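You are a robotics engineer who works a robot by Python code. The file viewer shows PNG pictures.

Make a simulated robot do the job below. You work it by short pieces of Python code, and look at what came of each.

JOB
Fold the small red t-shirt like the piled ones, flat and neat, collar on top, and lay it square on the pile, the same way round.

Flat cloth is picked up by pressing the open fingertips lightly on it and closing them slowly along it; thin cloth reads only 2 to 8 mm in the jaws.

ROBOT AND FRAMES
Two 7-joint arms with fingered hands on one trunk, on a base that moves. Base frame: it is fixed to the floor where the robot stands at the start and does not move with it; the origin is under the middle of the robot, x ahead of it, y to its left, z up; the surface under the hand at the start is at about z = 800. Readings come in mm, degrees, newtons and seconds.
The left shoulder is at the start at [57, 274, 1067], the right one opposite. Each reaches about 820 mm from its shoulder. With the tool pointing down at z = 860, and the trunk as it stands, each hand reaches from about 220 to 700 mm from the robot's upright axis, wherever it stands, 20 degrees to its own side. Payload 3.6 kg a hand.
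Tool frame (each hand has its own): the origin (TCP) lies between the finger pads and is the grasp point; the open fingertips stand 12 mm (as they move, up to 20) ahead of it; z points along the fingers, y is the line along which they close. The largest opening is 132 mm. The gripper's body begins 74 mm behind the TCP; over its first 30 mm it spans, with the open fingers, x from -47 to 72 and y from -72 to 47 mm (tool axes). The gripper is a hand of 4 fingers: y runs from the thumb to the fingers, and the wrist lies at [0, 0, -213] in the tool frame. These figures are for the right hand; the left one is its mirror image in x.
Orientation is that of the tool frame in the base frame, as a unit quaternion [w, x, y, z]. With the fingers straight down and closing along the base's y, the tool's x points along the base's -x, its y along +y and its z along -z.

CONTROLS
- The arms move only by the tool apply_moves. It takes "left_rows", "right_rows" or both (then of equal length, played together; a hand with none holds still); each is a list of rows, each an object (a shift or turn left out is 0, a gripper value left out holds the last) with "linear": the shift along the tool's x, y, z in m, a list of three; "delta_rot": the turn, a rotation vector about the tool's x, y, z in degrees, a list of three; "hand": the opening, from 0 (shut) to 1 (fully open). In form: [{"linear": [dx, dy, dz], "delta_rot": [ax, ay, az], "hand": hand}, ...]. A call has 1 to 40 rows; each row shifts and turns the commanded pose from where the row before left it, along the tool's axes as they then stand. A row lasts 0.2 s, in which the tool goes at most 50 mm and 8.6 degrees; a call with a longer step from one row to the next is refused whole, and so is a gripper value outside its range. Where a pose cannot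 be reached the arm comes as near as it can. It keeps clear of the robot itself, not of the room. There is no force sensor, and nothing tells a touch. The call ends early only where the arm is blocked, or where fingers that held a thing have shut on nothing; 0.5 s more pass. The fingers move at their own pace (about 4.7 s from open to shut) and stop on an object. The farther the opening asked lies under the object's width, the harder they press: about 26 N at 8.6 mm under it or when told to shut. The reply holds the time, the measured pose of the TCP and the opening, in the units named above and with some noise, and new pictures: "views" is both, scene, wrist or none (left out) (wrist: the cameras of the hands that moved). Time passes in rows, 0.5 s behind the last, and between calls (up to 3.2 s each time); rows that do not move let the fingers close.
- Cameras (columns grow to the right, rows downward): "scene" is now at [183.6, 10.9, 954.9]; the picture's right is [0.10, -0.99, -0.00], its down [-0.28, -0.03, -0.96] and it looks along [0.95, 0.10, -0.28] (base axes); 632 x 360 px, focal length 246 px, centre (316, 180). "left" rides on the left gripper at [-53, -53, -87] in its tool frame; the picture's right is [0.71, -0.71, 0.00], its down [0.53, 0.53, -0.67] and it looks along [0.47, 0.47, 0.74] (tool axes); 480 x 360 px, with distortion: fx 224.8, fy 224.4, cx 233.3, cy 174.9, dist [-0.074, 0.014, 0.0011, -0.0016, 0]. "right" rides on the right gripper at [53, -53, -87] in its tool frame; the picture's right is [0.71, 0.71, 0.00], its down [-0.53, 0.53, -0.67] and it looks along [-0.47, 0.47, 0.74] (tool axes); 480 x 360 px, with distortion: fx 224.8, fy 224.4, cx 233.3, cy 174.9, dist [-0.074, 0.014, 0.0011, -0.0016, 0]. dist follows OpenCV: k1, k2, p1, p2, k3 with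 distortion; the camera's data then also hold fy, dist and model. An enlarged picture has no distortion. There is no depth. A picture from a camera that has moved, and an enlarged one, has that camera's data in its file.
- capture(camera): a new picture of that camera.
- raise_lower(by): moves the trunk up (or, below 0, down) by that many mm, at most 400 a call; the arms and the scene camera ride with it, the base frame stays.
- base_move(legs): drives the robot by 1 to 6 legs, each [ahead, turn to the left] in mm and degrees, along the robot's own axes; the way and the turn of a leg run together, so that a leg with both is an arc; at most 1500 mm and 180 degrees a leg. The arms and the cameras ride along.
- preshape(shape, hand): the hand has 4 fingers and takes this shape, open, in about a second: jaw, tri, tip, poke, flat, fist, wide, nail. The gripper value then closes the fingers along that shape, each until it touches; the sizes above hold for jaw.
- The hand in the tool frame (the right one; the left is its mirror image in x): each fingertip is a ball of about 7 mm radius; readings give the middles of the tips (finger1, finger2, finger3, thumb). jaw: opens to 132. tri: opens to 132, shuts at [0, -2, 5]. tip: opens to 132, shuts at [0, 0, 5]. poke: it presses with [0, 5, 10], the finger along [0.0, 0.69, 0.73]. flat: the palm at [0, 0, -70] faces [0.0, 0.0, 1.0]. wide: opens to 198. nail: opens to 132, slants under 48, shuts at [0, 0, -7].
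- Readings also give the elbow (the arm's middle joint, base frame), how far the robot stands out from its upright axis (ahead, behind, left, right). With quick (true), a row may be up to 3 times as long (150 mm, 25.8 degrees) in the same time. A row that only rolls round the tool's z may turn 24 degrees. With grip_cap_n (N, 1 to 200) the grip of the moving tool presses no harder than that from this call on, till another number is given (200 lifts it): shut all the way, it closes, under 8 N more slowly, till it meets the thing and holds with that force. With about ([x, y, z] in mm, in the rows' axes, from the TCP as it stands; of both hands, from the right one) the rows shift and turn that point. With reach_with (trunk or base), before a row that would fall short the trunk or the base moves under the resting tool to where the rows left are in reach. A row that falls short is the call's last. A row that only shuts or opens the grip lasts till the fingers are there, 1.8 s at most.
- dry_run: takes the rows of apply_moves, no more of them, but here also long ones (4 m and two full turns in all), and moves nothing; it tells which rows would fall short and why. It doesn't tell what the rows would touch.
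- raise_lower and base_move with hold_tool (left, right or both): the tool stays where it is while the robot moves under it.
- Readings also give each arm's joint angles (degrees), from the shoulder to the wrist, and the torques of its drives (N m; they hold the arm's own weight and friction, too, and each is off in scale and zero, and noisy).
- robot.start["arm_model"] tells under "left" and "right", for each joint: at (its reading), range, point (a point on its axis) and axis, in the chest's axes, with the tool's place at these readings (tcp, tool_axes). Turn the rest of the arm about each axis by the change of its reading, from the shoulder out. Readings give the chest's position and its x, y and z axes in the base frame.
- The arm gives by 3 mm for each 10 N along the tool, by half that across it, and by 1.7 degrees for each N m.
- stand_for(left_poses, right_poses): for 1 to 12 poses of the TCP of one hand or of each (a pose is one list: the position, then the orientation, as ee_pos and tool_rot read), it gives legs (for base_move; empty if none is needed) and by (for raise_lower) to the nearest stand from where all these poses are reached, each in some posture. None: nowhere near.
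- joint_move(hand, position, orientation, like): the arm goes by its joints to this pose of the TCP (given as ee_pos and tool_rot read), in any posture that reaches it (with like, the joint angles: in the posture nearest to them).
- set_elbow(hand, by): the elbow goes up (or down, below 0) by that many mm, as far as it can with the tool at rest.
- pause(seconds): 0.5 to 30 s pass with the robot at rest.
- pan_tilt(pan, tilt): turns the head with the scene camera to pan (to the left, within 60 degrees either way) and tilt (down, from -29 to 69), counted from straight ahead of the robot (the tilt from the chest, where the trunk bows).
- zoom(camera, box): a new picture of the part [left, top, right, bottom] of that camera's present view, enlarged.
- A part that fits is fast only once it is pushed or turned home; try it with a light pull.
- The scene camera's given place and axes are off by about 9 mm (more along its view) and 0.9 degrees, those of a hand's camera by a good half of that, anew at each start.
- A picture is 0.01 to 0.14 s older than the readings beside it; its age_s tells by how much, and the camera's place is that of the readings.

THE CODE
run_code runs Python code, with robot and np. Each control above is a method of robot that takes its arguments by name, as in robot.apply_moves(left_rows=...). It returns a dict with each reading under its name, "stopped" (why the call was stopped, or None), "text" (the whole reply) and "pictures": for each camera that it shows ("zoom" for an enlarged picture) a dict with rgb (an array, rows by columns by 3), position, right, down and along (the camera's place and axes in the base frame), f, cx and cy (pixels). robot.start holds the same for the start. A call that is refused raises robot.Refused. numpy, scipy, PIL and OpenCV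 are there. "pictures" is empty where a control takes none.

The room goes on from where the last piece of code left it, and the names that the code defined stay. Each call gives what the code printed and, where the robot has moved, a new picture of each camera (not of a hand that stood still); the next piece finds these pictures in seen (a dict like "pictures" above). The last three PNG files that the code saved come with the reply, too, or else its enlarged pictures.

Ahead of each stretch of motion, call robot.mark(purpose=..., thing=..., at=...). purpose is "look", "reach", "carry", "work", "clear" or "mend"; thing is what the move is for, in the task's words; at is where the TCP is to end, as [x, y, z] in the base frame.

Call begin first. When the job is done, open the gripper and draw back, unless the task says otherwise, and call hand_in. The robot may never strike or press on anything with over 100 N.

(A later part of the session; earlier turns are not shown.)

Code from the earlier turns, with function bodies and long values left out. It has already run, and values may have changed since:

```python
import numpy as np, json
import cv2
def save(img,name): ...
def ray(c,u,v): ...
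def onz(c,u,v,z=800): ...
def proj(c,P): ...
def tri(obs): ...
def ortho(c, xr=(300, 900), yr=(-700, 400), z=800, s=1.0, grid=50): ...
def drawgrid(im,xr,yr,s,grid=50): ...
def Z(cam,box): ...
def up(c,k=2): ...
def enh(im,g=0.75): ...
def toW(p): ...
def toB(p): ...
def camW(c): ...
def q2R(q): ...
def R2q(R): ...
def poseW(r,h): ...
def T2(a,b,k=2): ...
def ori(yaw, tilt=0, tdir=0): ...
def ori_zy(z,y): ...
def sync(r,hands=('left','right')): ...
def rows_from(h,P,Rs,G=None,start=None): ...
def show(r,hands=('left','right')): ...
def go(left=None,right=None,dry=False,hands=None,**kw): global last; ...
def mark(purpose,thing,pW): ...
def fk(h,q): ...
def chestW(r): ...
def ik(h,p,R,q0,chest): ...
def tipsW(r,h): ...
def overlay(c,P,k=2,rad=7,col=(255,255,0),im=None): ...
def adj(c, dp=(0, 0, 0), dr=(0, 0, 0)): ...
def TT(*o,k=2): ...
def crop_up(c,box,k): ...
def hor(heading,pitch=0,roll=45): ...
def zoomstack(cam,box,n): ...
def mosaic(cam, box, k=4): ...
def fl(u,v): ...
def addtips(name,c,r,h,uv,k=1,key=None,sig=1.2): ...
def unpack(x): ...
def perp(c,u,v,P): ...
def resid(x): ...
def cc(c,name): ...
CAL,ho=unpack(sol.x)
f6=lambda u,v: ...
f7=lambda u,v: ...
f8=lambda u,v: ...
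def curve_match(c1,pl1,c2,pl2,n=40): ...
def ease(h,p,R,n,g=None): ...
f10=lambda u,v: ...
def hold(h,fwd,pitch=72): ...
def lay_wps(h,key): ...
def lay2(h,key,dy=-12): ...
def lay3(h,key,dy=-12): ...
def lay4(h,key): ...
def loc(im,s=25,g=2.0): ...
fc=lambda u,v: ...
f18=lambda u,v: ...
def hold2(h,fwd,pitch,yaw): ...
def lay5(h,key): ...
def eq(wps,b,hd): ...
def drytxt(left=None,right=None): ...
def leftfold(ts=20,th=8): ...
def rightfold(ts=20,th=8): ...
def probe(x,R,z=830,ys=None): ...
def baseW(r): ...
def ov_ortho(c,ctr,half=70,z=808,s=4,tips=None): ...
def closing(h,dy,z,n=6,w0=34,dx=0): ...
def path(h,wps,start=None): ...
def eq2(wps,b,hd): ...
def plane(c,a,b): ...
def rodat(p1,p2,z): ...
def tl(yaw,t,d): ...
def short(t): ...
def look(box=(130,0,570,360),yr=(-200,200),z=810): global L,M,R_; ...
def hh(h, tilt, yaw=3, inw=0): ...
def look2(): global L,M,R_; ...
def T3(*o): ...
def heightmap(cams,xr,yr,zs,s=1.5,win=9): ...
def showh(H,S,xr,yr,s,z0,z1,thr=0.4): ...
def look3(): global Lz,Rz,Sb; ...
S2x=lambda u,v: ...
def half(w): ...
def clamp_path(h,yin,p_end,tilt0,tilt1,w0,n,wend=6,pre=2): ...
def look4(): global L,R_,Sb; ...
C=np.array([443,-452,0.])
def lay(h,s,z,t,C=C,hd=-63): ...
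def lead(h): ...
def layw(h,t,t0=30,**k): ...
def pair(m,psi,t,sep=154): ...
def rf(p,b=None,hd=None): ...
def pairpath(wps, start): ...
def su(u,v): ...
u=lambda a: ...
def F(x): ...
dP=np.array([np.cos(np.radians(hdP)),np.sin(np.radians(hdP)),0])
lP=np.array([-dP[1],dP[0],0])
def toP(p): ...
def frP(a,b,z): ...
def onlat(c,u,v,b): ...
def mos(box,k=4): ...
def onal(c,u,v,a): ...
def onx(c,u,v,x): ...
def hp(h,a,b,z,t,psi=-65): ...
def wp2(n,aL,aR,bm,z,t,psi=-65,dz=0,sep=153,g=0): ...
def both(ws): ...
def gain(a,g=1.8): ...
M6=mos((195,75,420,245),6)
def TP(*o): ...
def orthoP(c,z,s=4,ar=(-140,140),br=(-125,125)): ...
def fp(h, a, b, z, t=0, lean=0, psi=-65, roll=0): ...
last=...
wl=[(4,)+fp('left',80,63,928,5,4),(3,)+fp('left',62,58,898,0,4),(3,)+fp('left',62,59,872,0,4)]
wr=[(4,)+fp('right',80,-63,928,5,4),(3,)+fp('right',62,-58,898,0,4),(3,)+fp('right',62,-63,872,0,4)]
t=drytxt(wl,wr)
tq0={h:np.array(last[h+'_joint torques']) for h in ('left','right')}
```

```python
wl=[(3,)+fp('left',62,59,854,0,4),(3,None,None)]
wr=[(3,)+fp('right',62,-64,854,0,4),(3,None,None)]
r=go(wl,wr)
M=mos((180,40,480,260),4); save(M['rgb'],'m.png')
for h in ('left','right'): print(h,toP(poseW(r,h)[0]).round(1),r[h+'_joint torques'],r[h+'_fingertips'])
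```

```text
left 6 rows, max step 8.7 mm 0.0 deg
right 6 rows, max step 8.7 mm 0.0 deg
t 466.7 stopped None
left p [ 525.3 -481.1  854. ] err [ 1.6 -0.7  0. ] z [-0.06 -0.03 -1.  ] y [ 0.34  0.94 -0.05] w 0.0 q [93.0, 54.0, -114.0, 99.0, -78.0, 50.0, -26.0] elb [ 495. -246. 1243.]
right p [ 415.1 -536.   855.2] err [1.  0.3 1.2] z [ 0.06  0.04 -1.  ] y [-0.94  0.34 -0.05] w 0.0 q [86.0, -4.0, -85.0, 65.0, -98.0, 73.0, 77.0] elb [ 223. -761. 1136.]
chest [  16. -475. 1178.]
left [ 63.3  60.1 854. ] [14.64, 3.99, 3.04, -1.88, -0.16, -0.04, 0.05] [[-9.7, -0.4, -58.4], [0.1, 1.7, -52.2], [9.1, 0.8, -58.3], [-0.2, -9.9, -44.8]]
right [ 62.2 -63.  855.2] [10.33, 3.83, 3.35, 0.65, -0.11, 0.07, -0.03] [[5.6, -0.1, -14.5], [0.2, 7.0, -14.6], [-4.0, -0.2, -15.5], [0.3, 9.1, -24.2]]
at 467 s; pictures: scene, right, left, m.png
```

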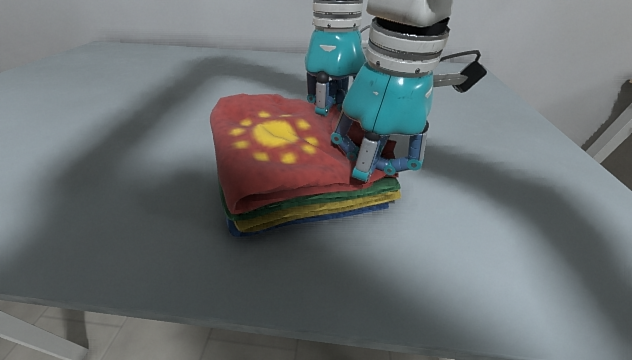

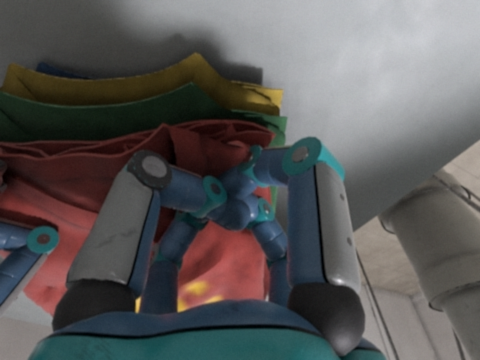

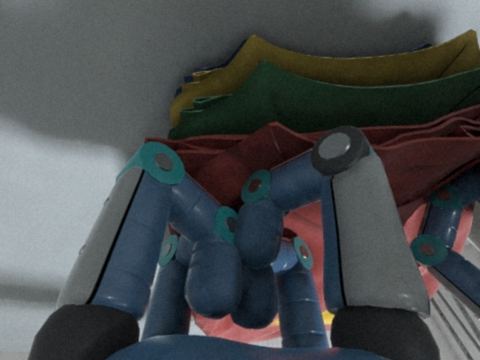

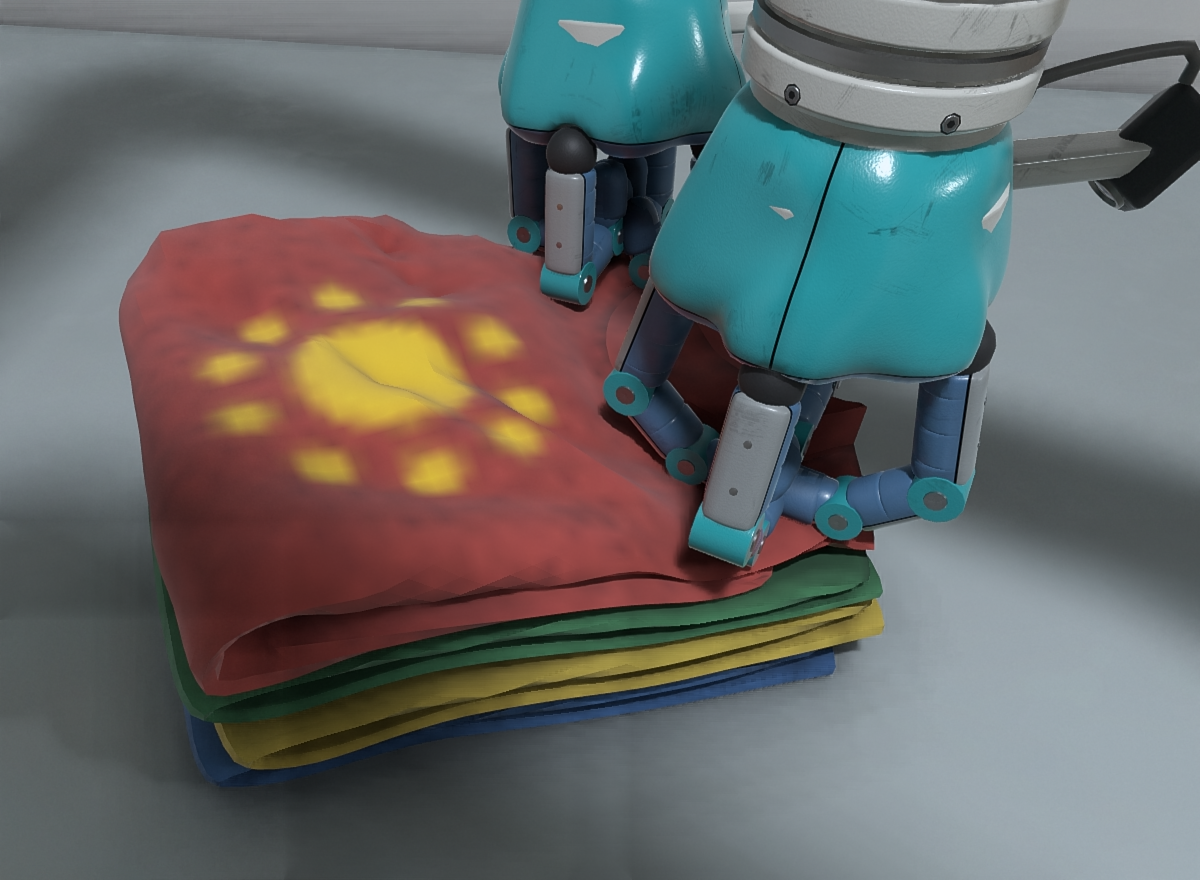

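```python
wl=[(3,)+fp('left',62,59,895,0,4),(2,)+fp('left',52,60,932,0,4)]
wr=[(3,)+fp('right',62,-64,895,0,4),(2,)+fp('right',62,-66,940,0,4)]
mark('work','red t-shirt',frP(57,0,935))
r=go(wl,wr)
M6b=mos((195,75,420,245),6); save(gain(M6b['rgb'],1.2),'m6.png')
ML=adj(mosaic('left',(120,0,480,230),k=3),*CAL['left']); MR=adj(mosaic('right',(0,0,330,230),k=3),*CAL['right'])
save(gain(ML['rgb'],1.5),'ml.png'); save(gain(MR['rgb'],1.4),'mr.png')
```

```text
left 5 rows, max step 20.8 mm 0.0 deg
right 5 rows, max step 24.7 mm 0.0 deg
t 469.0 stopped None
left p [ 521.6 -471.9  932.2] err [ 1.6 -0.8  0.2] z [-0.06 -0.03 -1.  ] y [ 0.34  0.94 -0.05] w 0.0 q [101.0, 61.0, -112.0, 105.0, -72.0, 57.0, -28.0] elb [ 482. -218. 1290.]
right p [ 412.8 -537.7  939.1] err [ 0.5 -0.5 -0.9] z [ 0.07  0.04 -1.  ] y [-0.94  0.34 -0.05] w 0.0 q [94.0, 1.0, -78.0, 72.0, -93.0, 80.0, 80.0] elb [ 227. -777. 1184.]
chest [  17. -476. 1178.]
at 469 s; pictures: scene, right, left, m6.png, ml.png, mr.png
```

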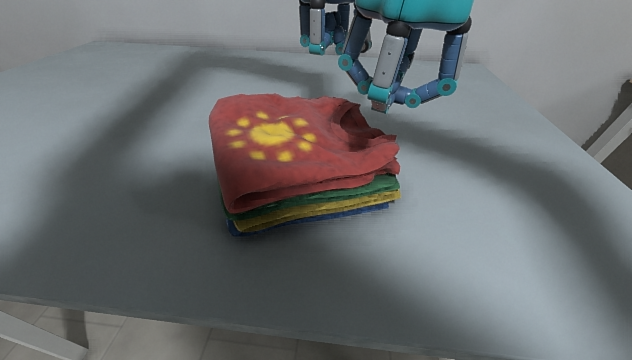

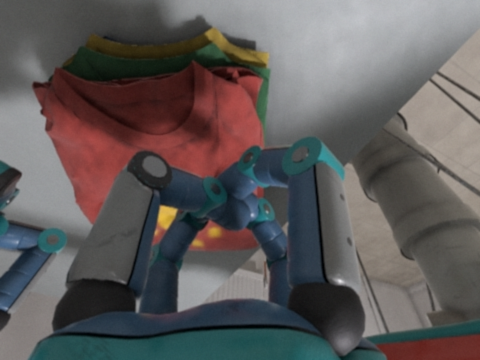

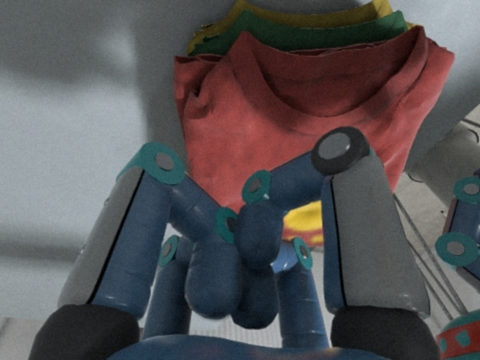

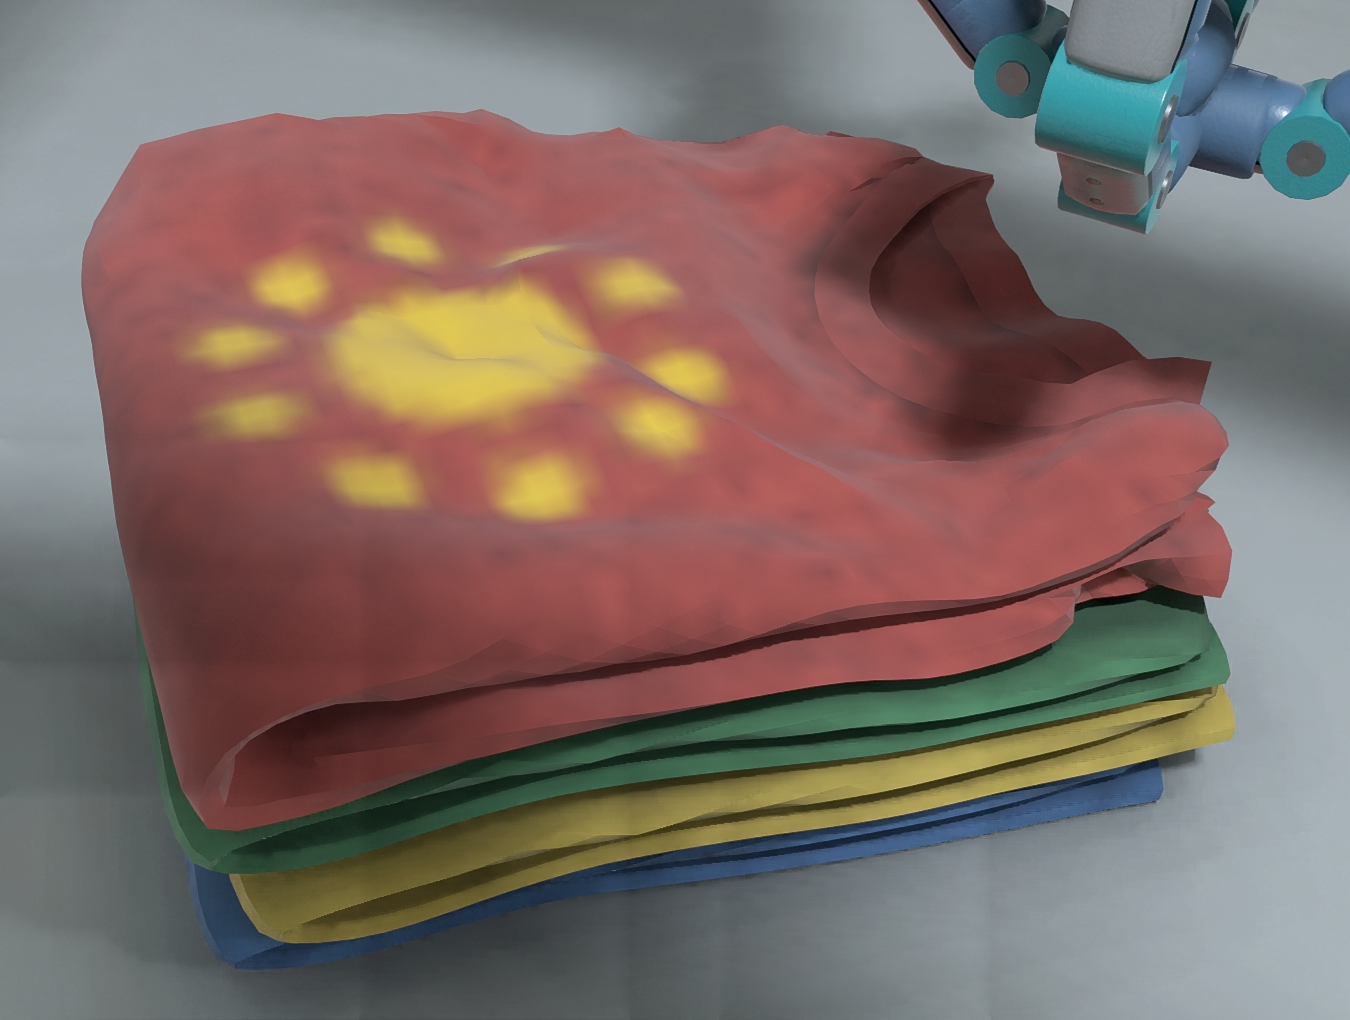

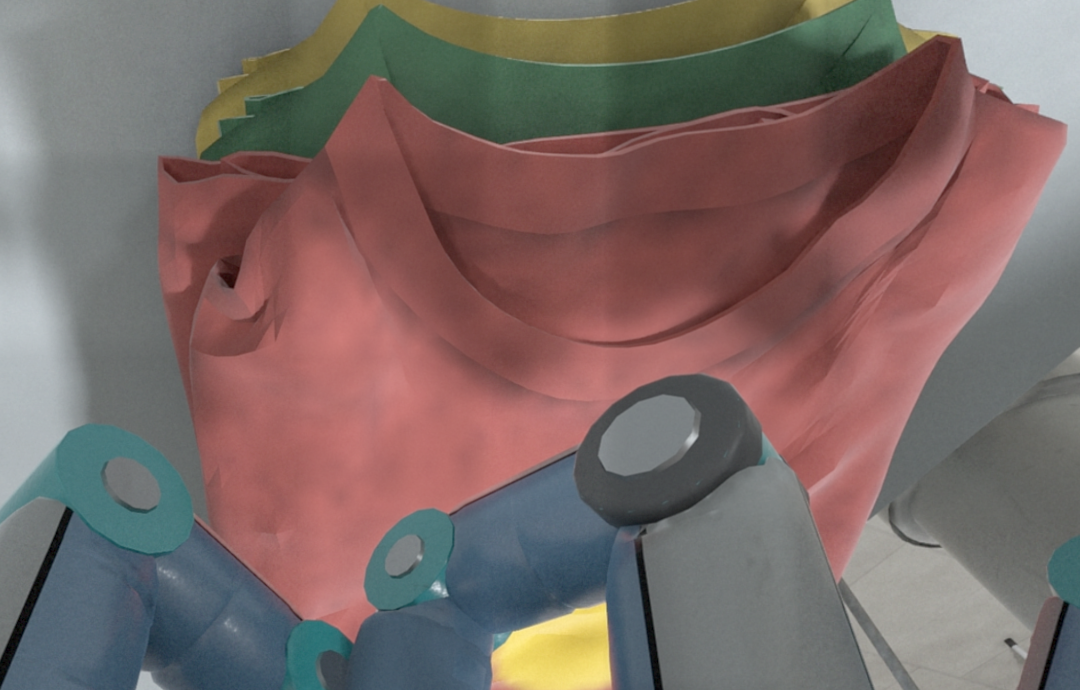

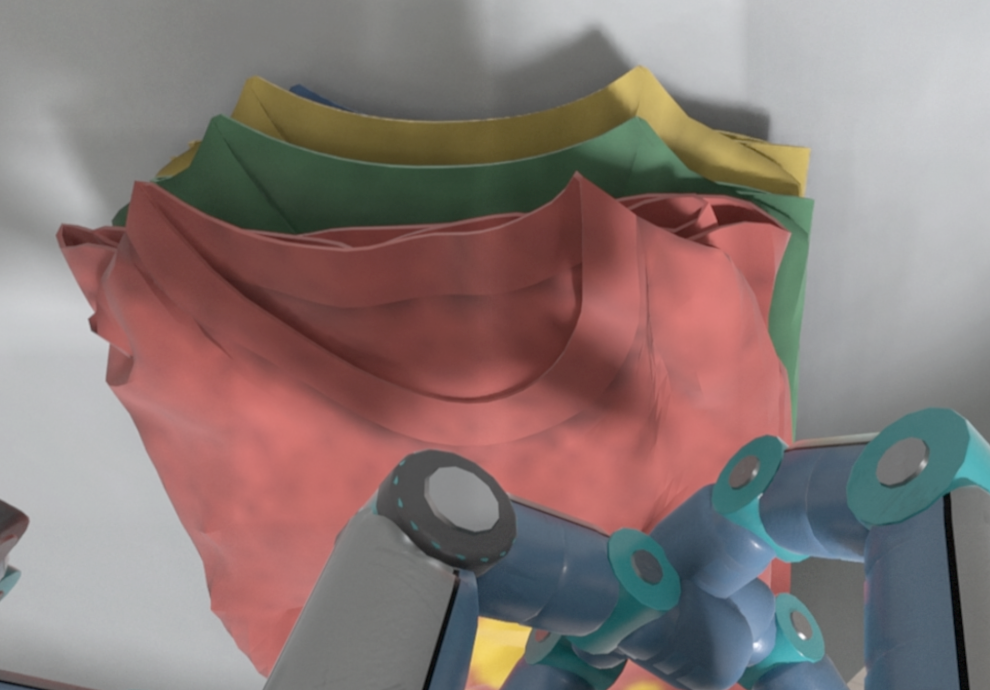

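```python
print('red tip far',TP((ML,378,77),(MR,136,183)),TP((ML,378,77),(M6b,992,176)))
print('red tip near',TP((ML,950,37),(MR,577,172)),TP((MR,577,172),(M6b,1210,362)))
print('green tip far',TP((ML,379,6),(MR,219,115)))
print('red hem far',TP((ML,160,157),(MR,61,225)),'near',TP((MR,790,232),(M6b,1222,596)))
print('collar front low',TP((ML,610,343),(MR,470,398)))
def chk(wl,wr): return short(drytxt(wl,wr))
for t_,ln,aL in [(0,4,0),(8,4,0),(15,4,0),(20,0,0),(15,10,-10)]:
    wl=[(3,)+fp('left',aL,62,925,0,6),(3,)+fp('left',aL,60,890,0,6),(3,)+fp('left',aL,60,845,0,6)]
    wr=[(3,)+fp('right',-45,-58,935,t_,ln),(3,)+fp('right',-84,-55,900,t_,ln),(3,)+fp('right',-84,-55,850,t_,ln)]
    print(t_,ln,aL,chk(wl,wr))
wl=[(4,)+fp('left',-72,50,925),(3,)+fp('left',-72,50,842),(3,)+fp('left',-72,45,925),(3,)+fp('left',-72,-45,925),(3,)+fp('left',-72,-50,842)]
wr=[(4,)+fp('right',140,-110,980,0,4),(12,None,None)]
print('left alone',chk(wl,wr))
```

```text
red tip far (array([101.1,  50.4, 879.8]), array([0.4, 0.4])) (array([102.6,  50.4, 882.3]), array([0.8, 0.8]))
red tip near (array([102.7, -44.3, 883. ]), array([0.4, 0.4])) (array([103.9, -46. , 886.3]), array([1.1, 1.1]))
green tip far (array([108.1,  47.1, 850.1]), array([0.7, 0.7]))
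red hem far (array([ 87. ,  92.4, 861.3]), array([0.4, 0.4])) near (array([ 85.1, -88.8, 863.3]), array([1.8, 1.8]))
collar front low (array([ 45.5,  -4.4, 872.7]), array([0.5, 0.5]))
0 4 0 right:row 1, 2, 3, 4, 5, 6, 9 (row 1: meet the robot's body; short by 21.0 mm and 0.0 degrees
8 4 0 right:row 1, 2, 3, 4, 5, 6 (row 1: meet the robot's body; short by 14.0 mm and 1.0 degrees
15 4 0 right:row 1, 2, 3, 4, 5, 6 (row 1: meet the robot's body; short by 6.0 mm and 1.0 degrees
20 0 0 right:row 1, 2, 3, 4, 5, 6 (row 1: meet the robot's body; short by 8.0 mm and 1.0 degrees
15 10 -10 right:row 2, 4, 5, 6, 7, 8, 9 (row 2: meet the robot's body; short by 8.0 mm and 1.0 degrees
left alone ok
at 469 s; pictures: scene
```

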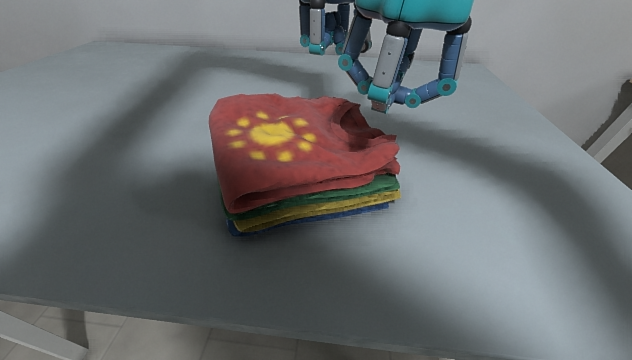

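```python
wl=[(4,)+fp('left',-62,53,924),(2,)+fp('left',-73,52,895),(4,)+fp('left',-73,52,848),(2,None,None)]
wr=[(7,)+fp('right',125,-100,990,0,4),(5,None,None)]
t=drytxt(wl,wr); print(short(t))
if 'every row' in t:
    mark('work','red t-shirt',frP(-73,52,848))
    r=go(wl,wr)
    M=mos((180,40,480,260),4); save(M['rgb'],'m.png')
    for h in ('left',): print(h,toP(poseW(r,h)[0]).round(1),r[h+'_joint torques'],r[h+'_fingertips'])
```

```text
ok
left 12 rows, max step 40.9 mm 1.0 deg
right 12 rows, max step 19.3 mm 0.0 deg
t 471.9 stopped None
left p [ 457.6 -364.1  848.3] err [ 1.4 -0.8  0.3] z [ 0. -0. -1.] y [0.34 0.94 0.  ] w 0.0 q [94.0, 71.0, -124.0, 126.0, -104.0, 47.0, -6.0] elb [ 476. -156. 1264.]
right p [ 411.1 -609.2  989. ] err [ 0.5 -0.4 -1. ] z [ 0.06  0.03 -1.  ] y [-0.94  0.35 -0.05] w 0.0 q [95.0, 14.0, -75.0, 81.0, -89.0, 84.0, 77.0] elb [ 213. -838. 1213.]
chest [  17. -475. 1178.]
left [-71.7  52.9 848.3] [10.33, 2.21, 2.0, -0.13, -0.08, 0.03, 0.11] [[-9.7, -0.4, -58.4], [0.1, 3.2, -52.0], [9.1, 0.8, -58.3], [-0.2, -9.9, -44.8]]
at 472 s; pictures: scene, right, left, m.png
```

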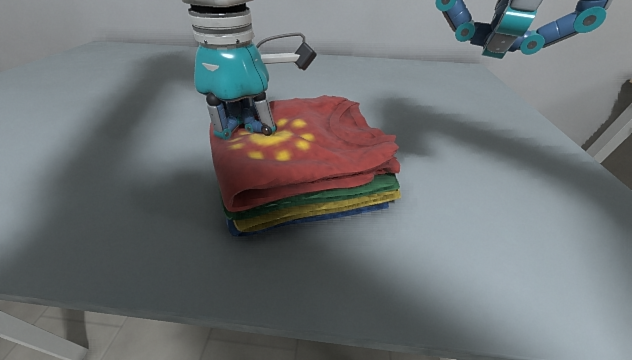

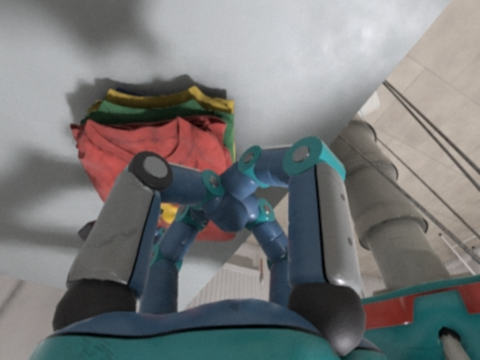

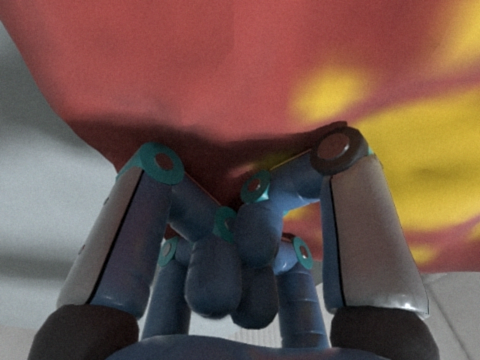

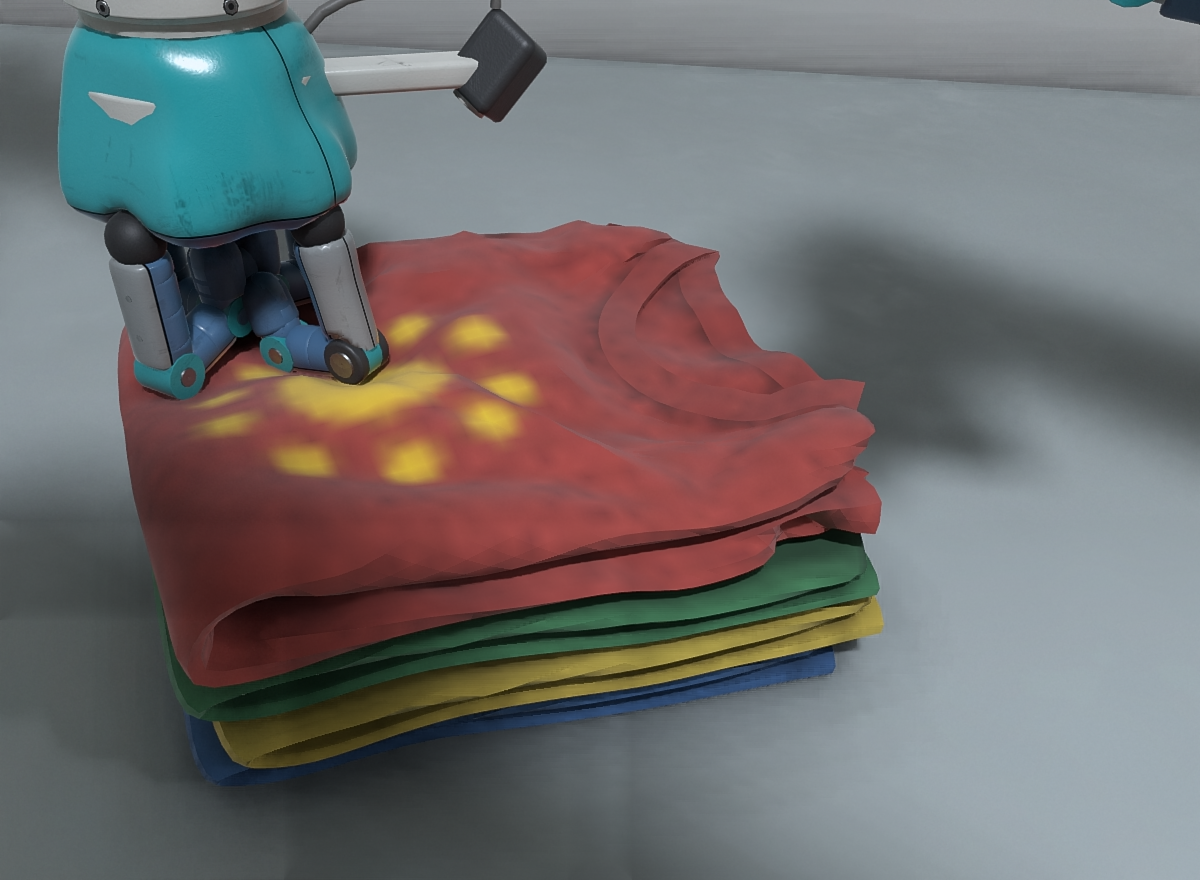

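```python
print([onlat(M,175,398,b_).round() for b_ in (15,22,28)],[onlat(M,355,384,b_).round() for b_ in (15,22,28)])
print([onlat(M,188,376,b_).round() for b_ in (15,22,28)])
```

```text
[array([-98.,  15., 879.]), array([-99.,  22., 875.]), array([-99.,  28., 871.])] [array([-44.,  15., 874.]), array([-43.,  22., 870.]), array([-42.,  28., 866.])]
[array([-93.,  15., 886.]), array([-93.,  22., 882.]), array([-94.,  28., 878.])]
at 472 s; pictures: none, as the robot has not moved
```

```python
mark('work','red t-shirt',frP(-73,52,826))
r=go([(4,)+fp('left',-73,52,826),(3,None,None)])
M=mos((180,40,480,260),4); save(M['rgb'],'m.png')
for h in ('left',): print(h,toP(poseW(r,h)[0]).round(1),r[h+'_joint torques'],r[h+'_fingertips'])
```

```text
left 7 rows, max step 8.3 mm 0.0 deg
t 473.8 stopped None
left p [ 457.9 -364.5  826.5] err [ 1.7 -1.1  0.5] z [ 0. -0. -1.] y [ 0.34  0.94 -0.  ] w 0.0 q [91.0, 68.0, -124.0, 124.0, -107.0, 46.0, -5.0] elb [ 482. -163. 1249.]
chest [  16. -475. 1178.]
left [-71.2  53.  826.5] [10.23, 1.77, 1.8, -0.55, -0.18, -0.03, 0.07] [[-9.7, -0.4, -58.4], [0.1, 3.2, -52.0], [9.1, 0.8, -58.3], [-0.6, -9.3, -45.1]]
at 475 s; pictures: scene, left, m.png
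```

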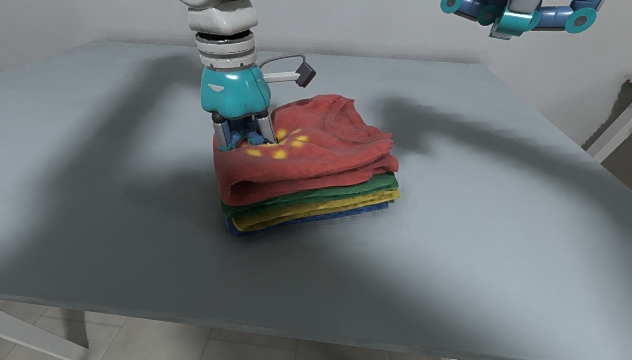

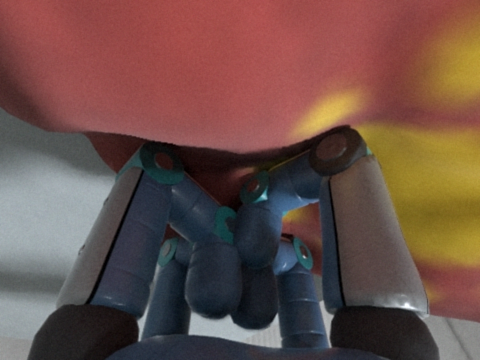

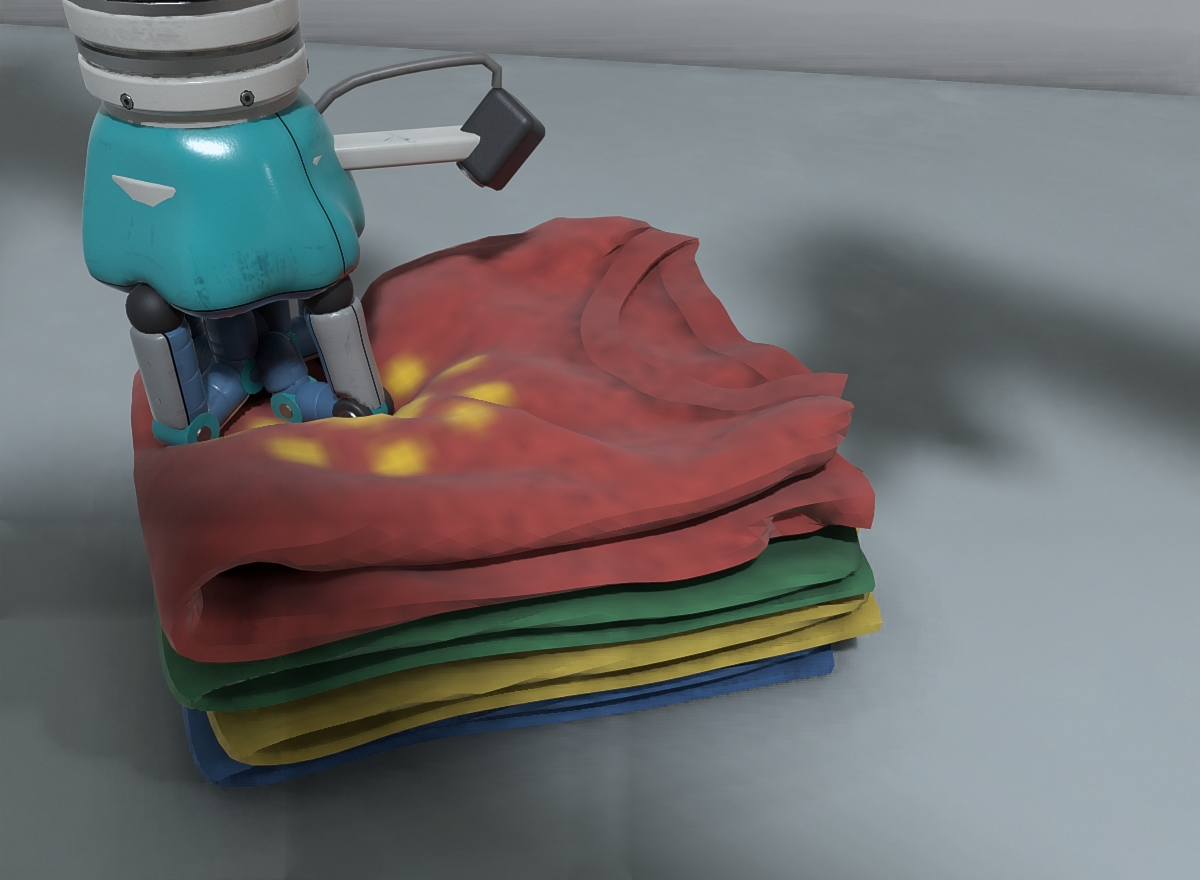

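```python
mark('work','red t-shirt',frP(-73,30,905))
r=go([(4,)+fp('left',-73,52,885),(2,)+fp('left',-73,35,908)])
M6c=mos((195,75,420,245),6); save(gain(M6c['rgb'],1.2),'m6.png')
save(np.hstack([gain(c['rgb'][:, :800],1.2) for c in (M6b,M6c)]),'cmp.png')
```

```text
left 6 rows, max step 16.3 mm 0.0 deg
t 477.1 stopped None
left p [ 442.1 -372.1  907.7] err [ 1.1 -1.  -0.3] z [ 0.  0. -1.] y [0.34 0.94 0.  ] w 0.0 q [103.0, 75.0, -122.0, 133.0, -96.0, 53.0, -8.0] elb [ 461. -141. 1297.]
chest [  17. -475. 1178.]
at 477 s; pictures: scene, left, m6.png, cmp.png
```

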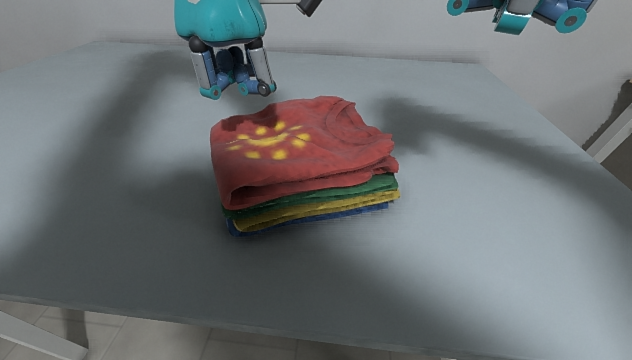

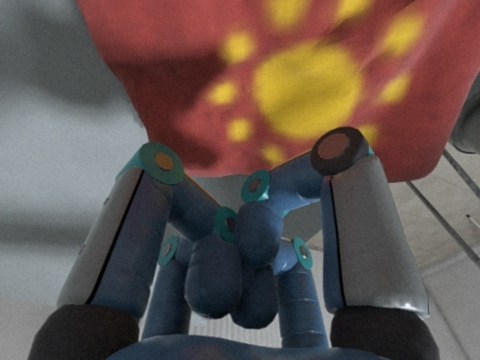

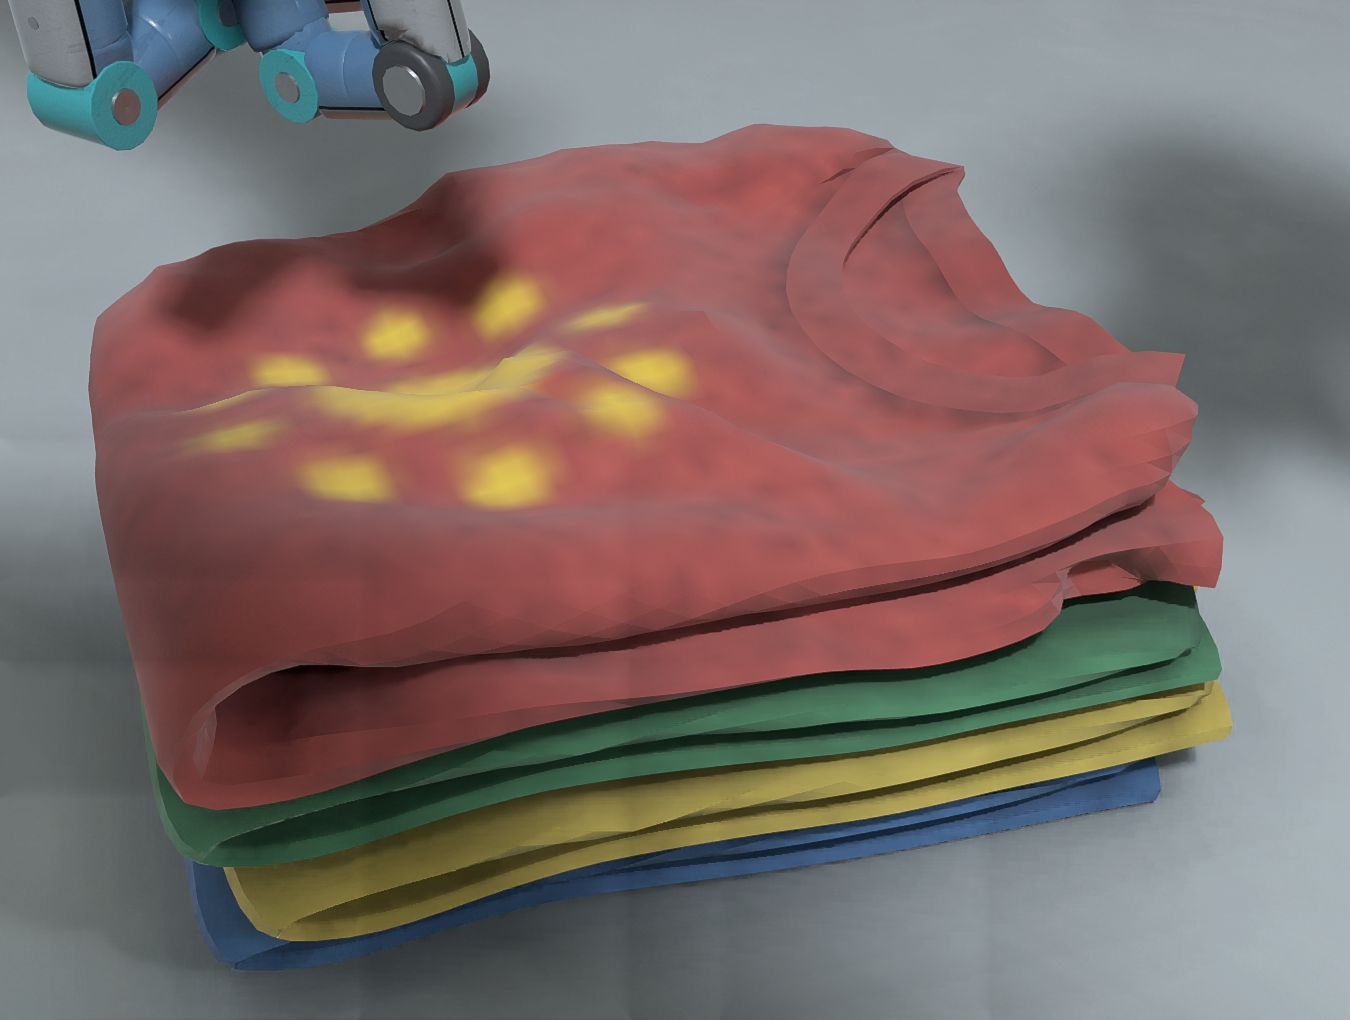

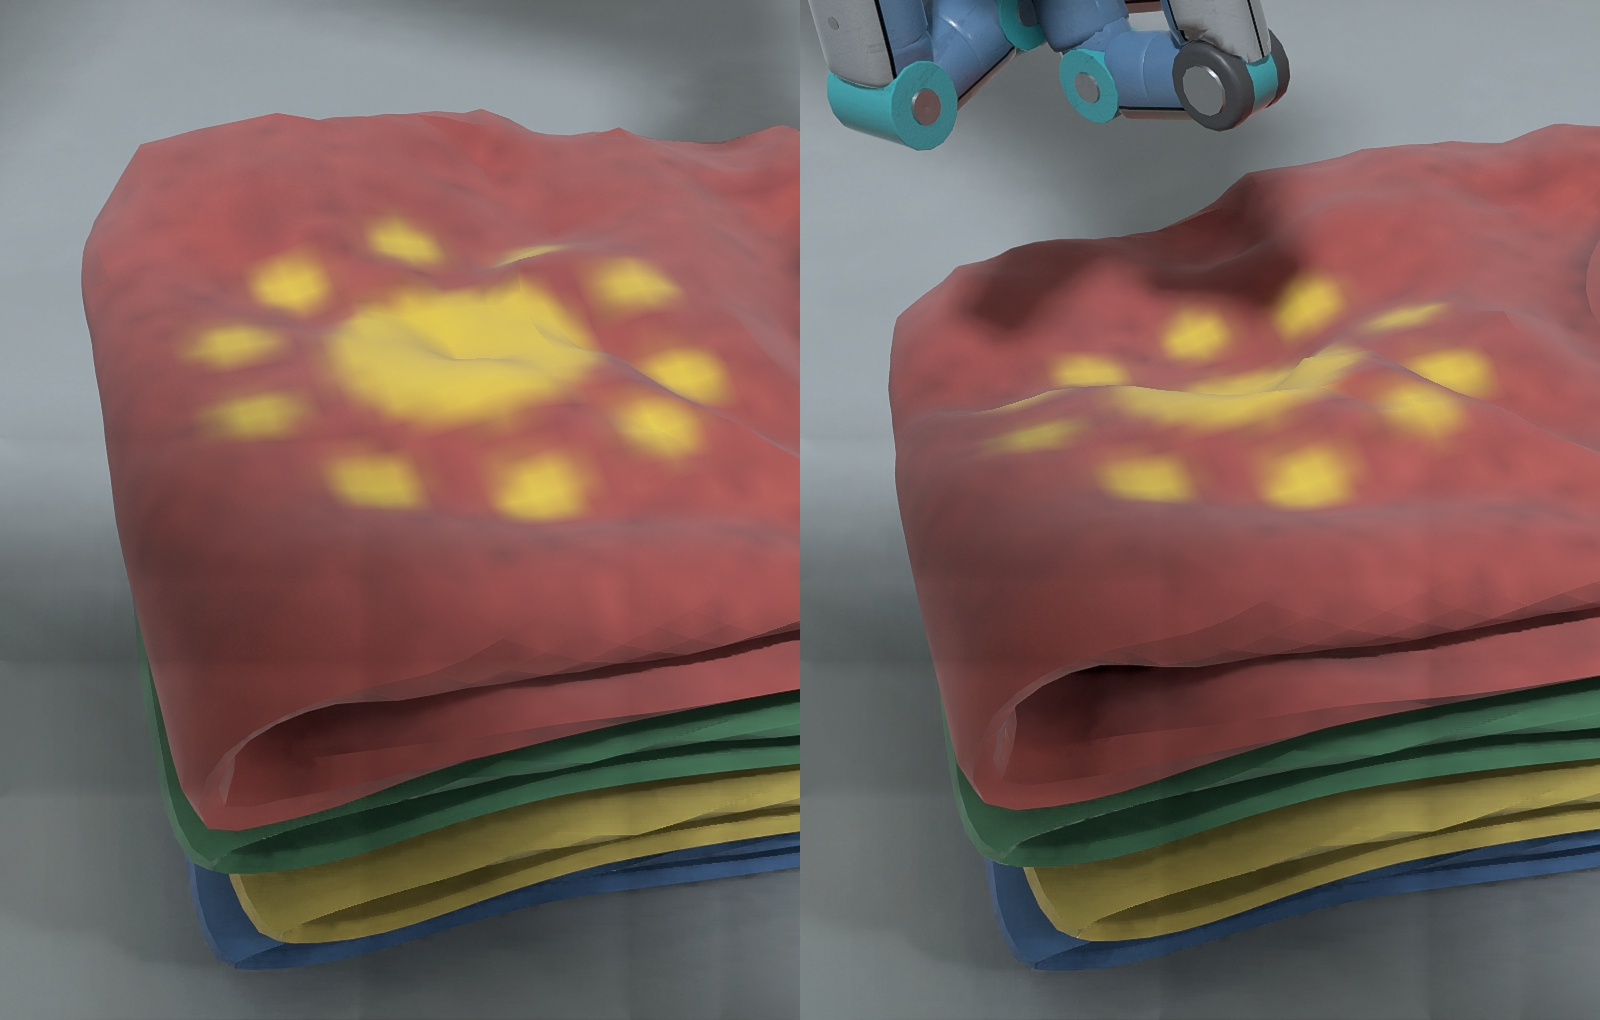

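```python
ML=adj(mosaic('left',(60,0,480,200),k=3),*CAL['left'])
save(gain(ML['rgb'],1.3),'ml.png')
cl=robot.capture(camera='left')['pictures']['left']; L=cc(cl,'left')
M6d=mos((195,75,420,245),6)
dotsS=[(397,335),(510,305),(605,317),(648,375),(622,408),(505,478),(345,480),(235,436),(288,372)]
def match(L,dl,M,ds):
    for dL in dl:
        best=sorted([(float(TP((L,)+dL,(M,)+d)[1][0]),d,TP((L,)+dL,(M,)+d)[0].tolist()) for d in ds])[:2]
        print(dL,best)
match(L,[(237,47),(221,91),(239,129),(272,154),(288,10),(352,6),(402,34),(394,88),(370,134)],M6d,dotsS)
print(np.abs(M6d['rgb'].astype(int)-M6c['rgb']).mean())
save(gain(M6d['rgb'],1.2),'m6.png')
```

```text
(237, 47) [(1.2, (510, 305), [-25.9, 33.2, 876.5]), (3.4, (505, 478), [-33.1, 32.6, 830.6])]
(221, 91) [(0.3, (345, 480), [-66.8, 46.2, 826.7]), (0.6, (397, 335), [-50.3, 42.8, 867.4])]
(239, 129) [(0.0, (288, 372), [-75.2, 33.6, 867.3]), (2.5, (235, 436), [-87.4, 34.3, 851.0])]
(272, 154) [(2.5, (235, 436), [-90.4, 11.6, 869.5]), (4.2, (288, 372), [-78.6, 13.6, 882.7])]
(288, 10) [(2.4, (605, 317), [-10.5, 12.4, 882.4]), (4.2, (622, 408), [-10.4, 8.0, 861.9])]
(352, 6) [(0.0, (622, 408), [-11.9, -14.7, 876.7]), (1.0, (605, 317), [-11.8, -7.2, 893.7])]
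(402, 34) [(0.5, (605, 317), [-17.4, -23.0, 903.5]), (1.8, (622, 408), [-18.4, -32.6, 889.4])]
(394, 88) [(0.0, (510, 305), [-34.7, -23.6, 909.2]), (1.2, (505, 478), [-42.7, -41.3, 884.7])]
(370, 134) [(0.2, (397, 335), [-55.7, -23.3, 906.5]), (0.6, (345, 480), [-69.1, -37.0, 886.5])]
0.6214497700314694
at 477 s; pictures: ml.png, m6.png
```

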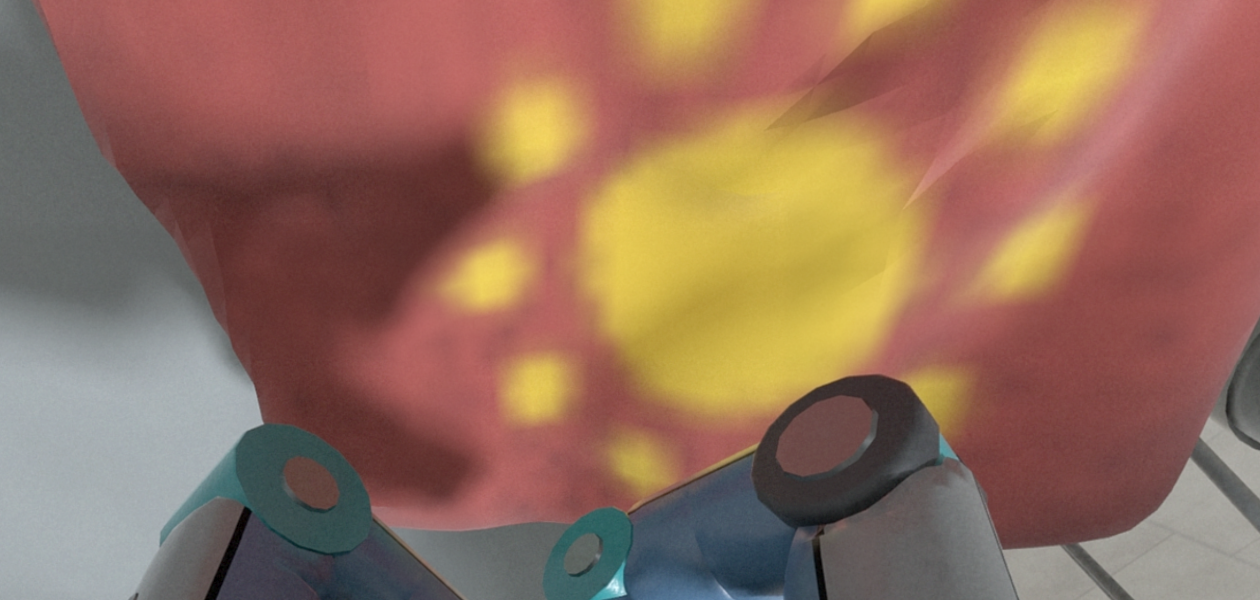

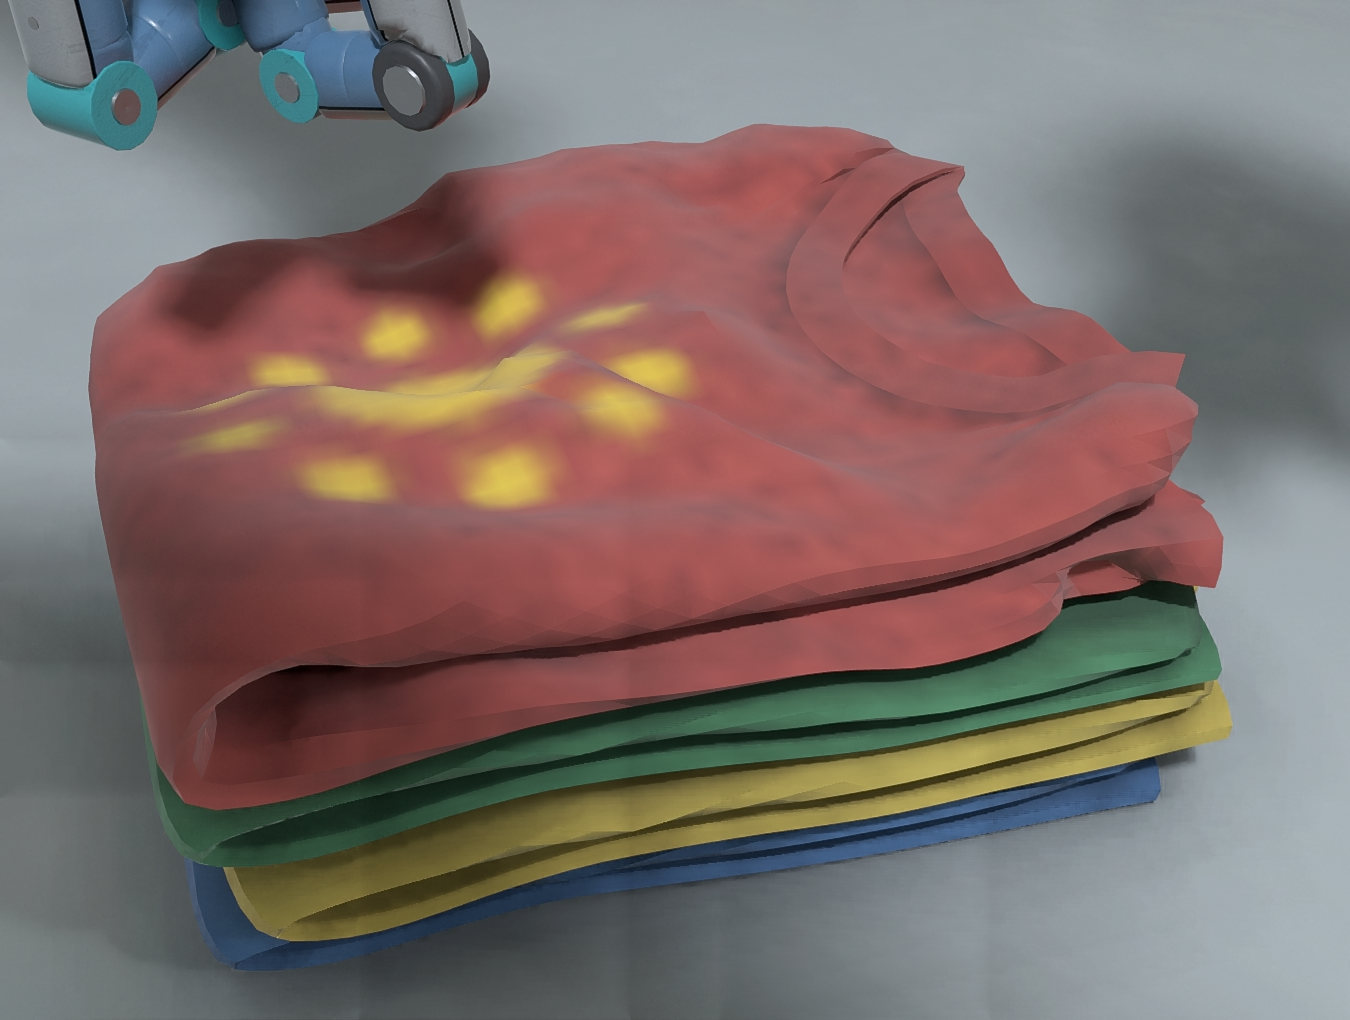

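```python
wl=[(3,)+fp('left',-73,-40,900),(2,)+fp('left',-73,-47,872),(4,)+fp('left',-73,-47,831),(4,None,None),(4,)+fp('left',-73,-47,880),(2,)+fp('left',-55,-45,903)]
t=drytxt(wl); print(short(t))
if 'every row' in t:
    mark('work','red t-shirt',frP(-73,-47,831))
    r=go(wl)
    M6e=mos((195,75,420,245),6); save(gain(M6e['rgb'],1.2),'m6.png')
    cl=robot.capture(camera='left')['pictures']['left']; L=cc(cl,'left')
    save(cv2.resize(gain(cl['rgb'],1.3),None,fx=2,fy=2,interpolation=cv2.INTER_CUBIC),'l.png')
```

```text
ok
left 19 rows, max step 35.0 mm 0.0 deg
t 481.4 stopped None
left p [ 379.5 -424.3  902.5] err [ 1.5 -0.8 -0.5] z [ 0.  0. -1.] y [0.34 0.94 0.  ] w 0.0 q [102.0, 61.0, -117.0, 138.0, -101.0, 54.0, 14.0] elb [ 483. -218. 1291.]
chest [  16. -475. 1178.]
at 481 s; pictures: scene, left, m6.png, l.png
```

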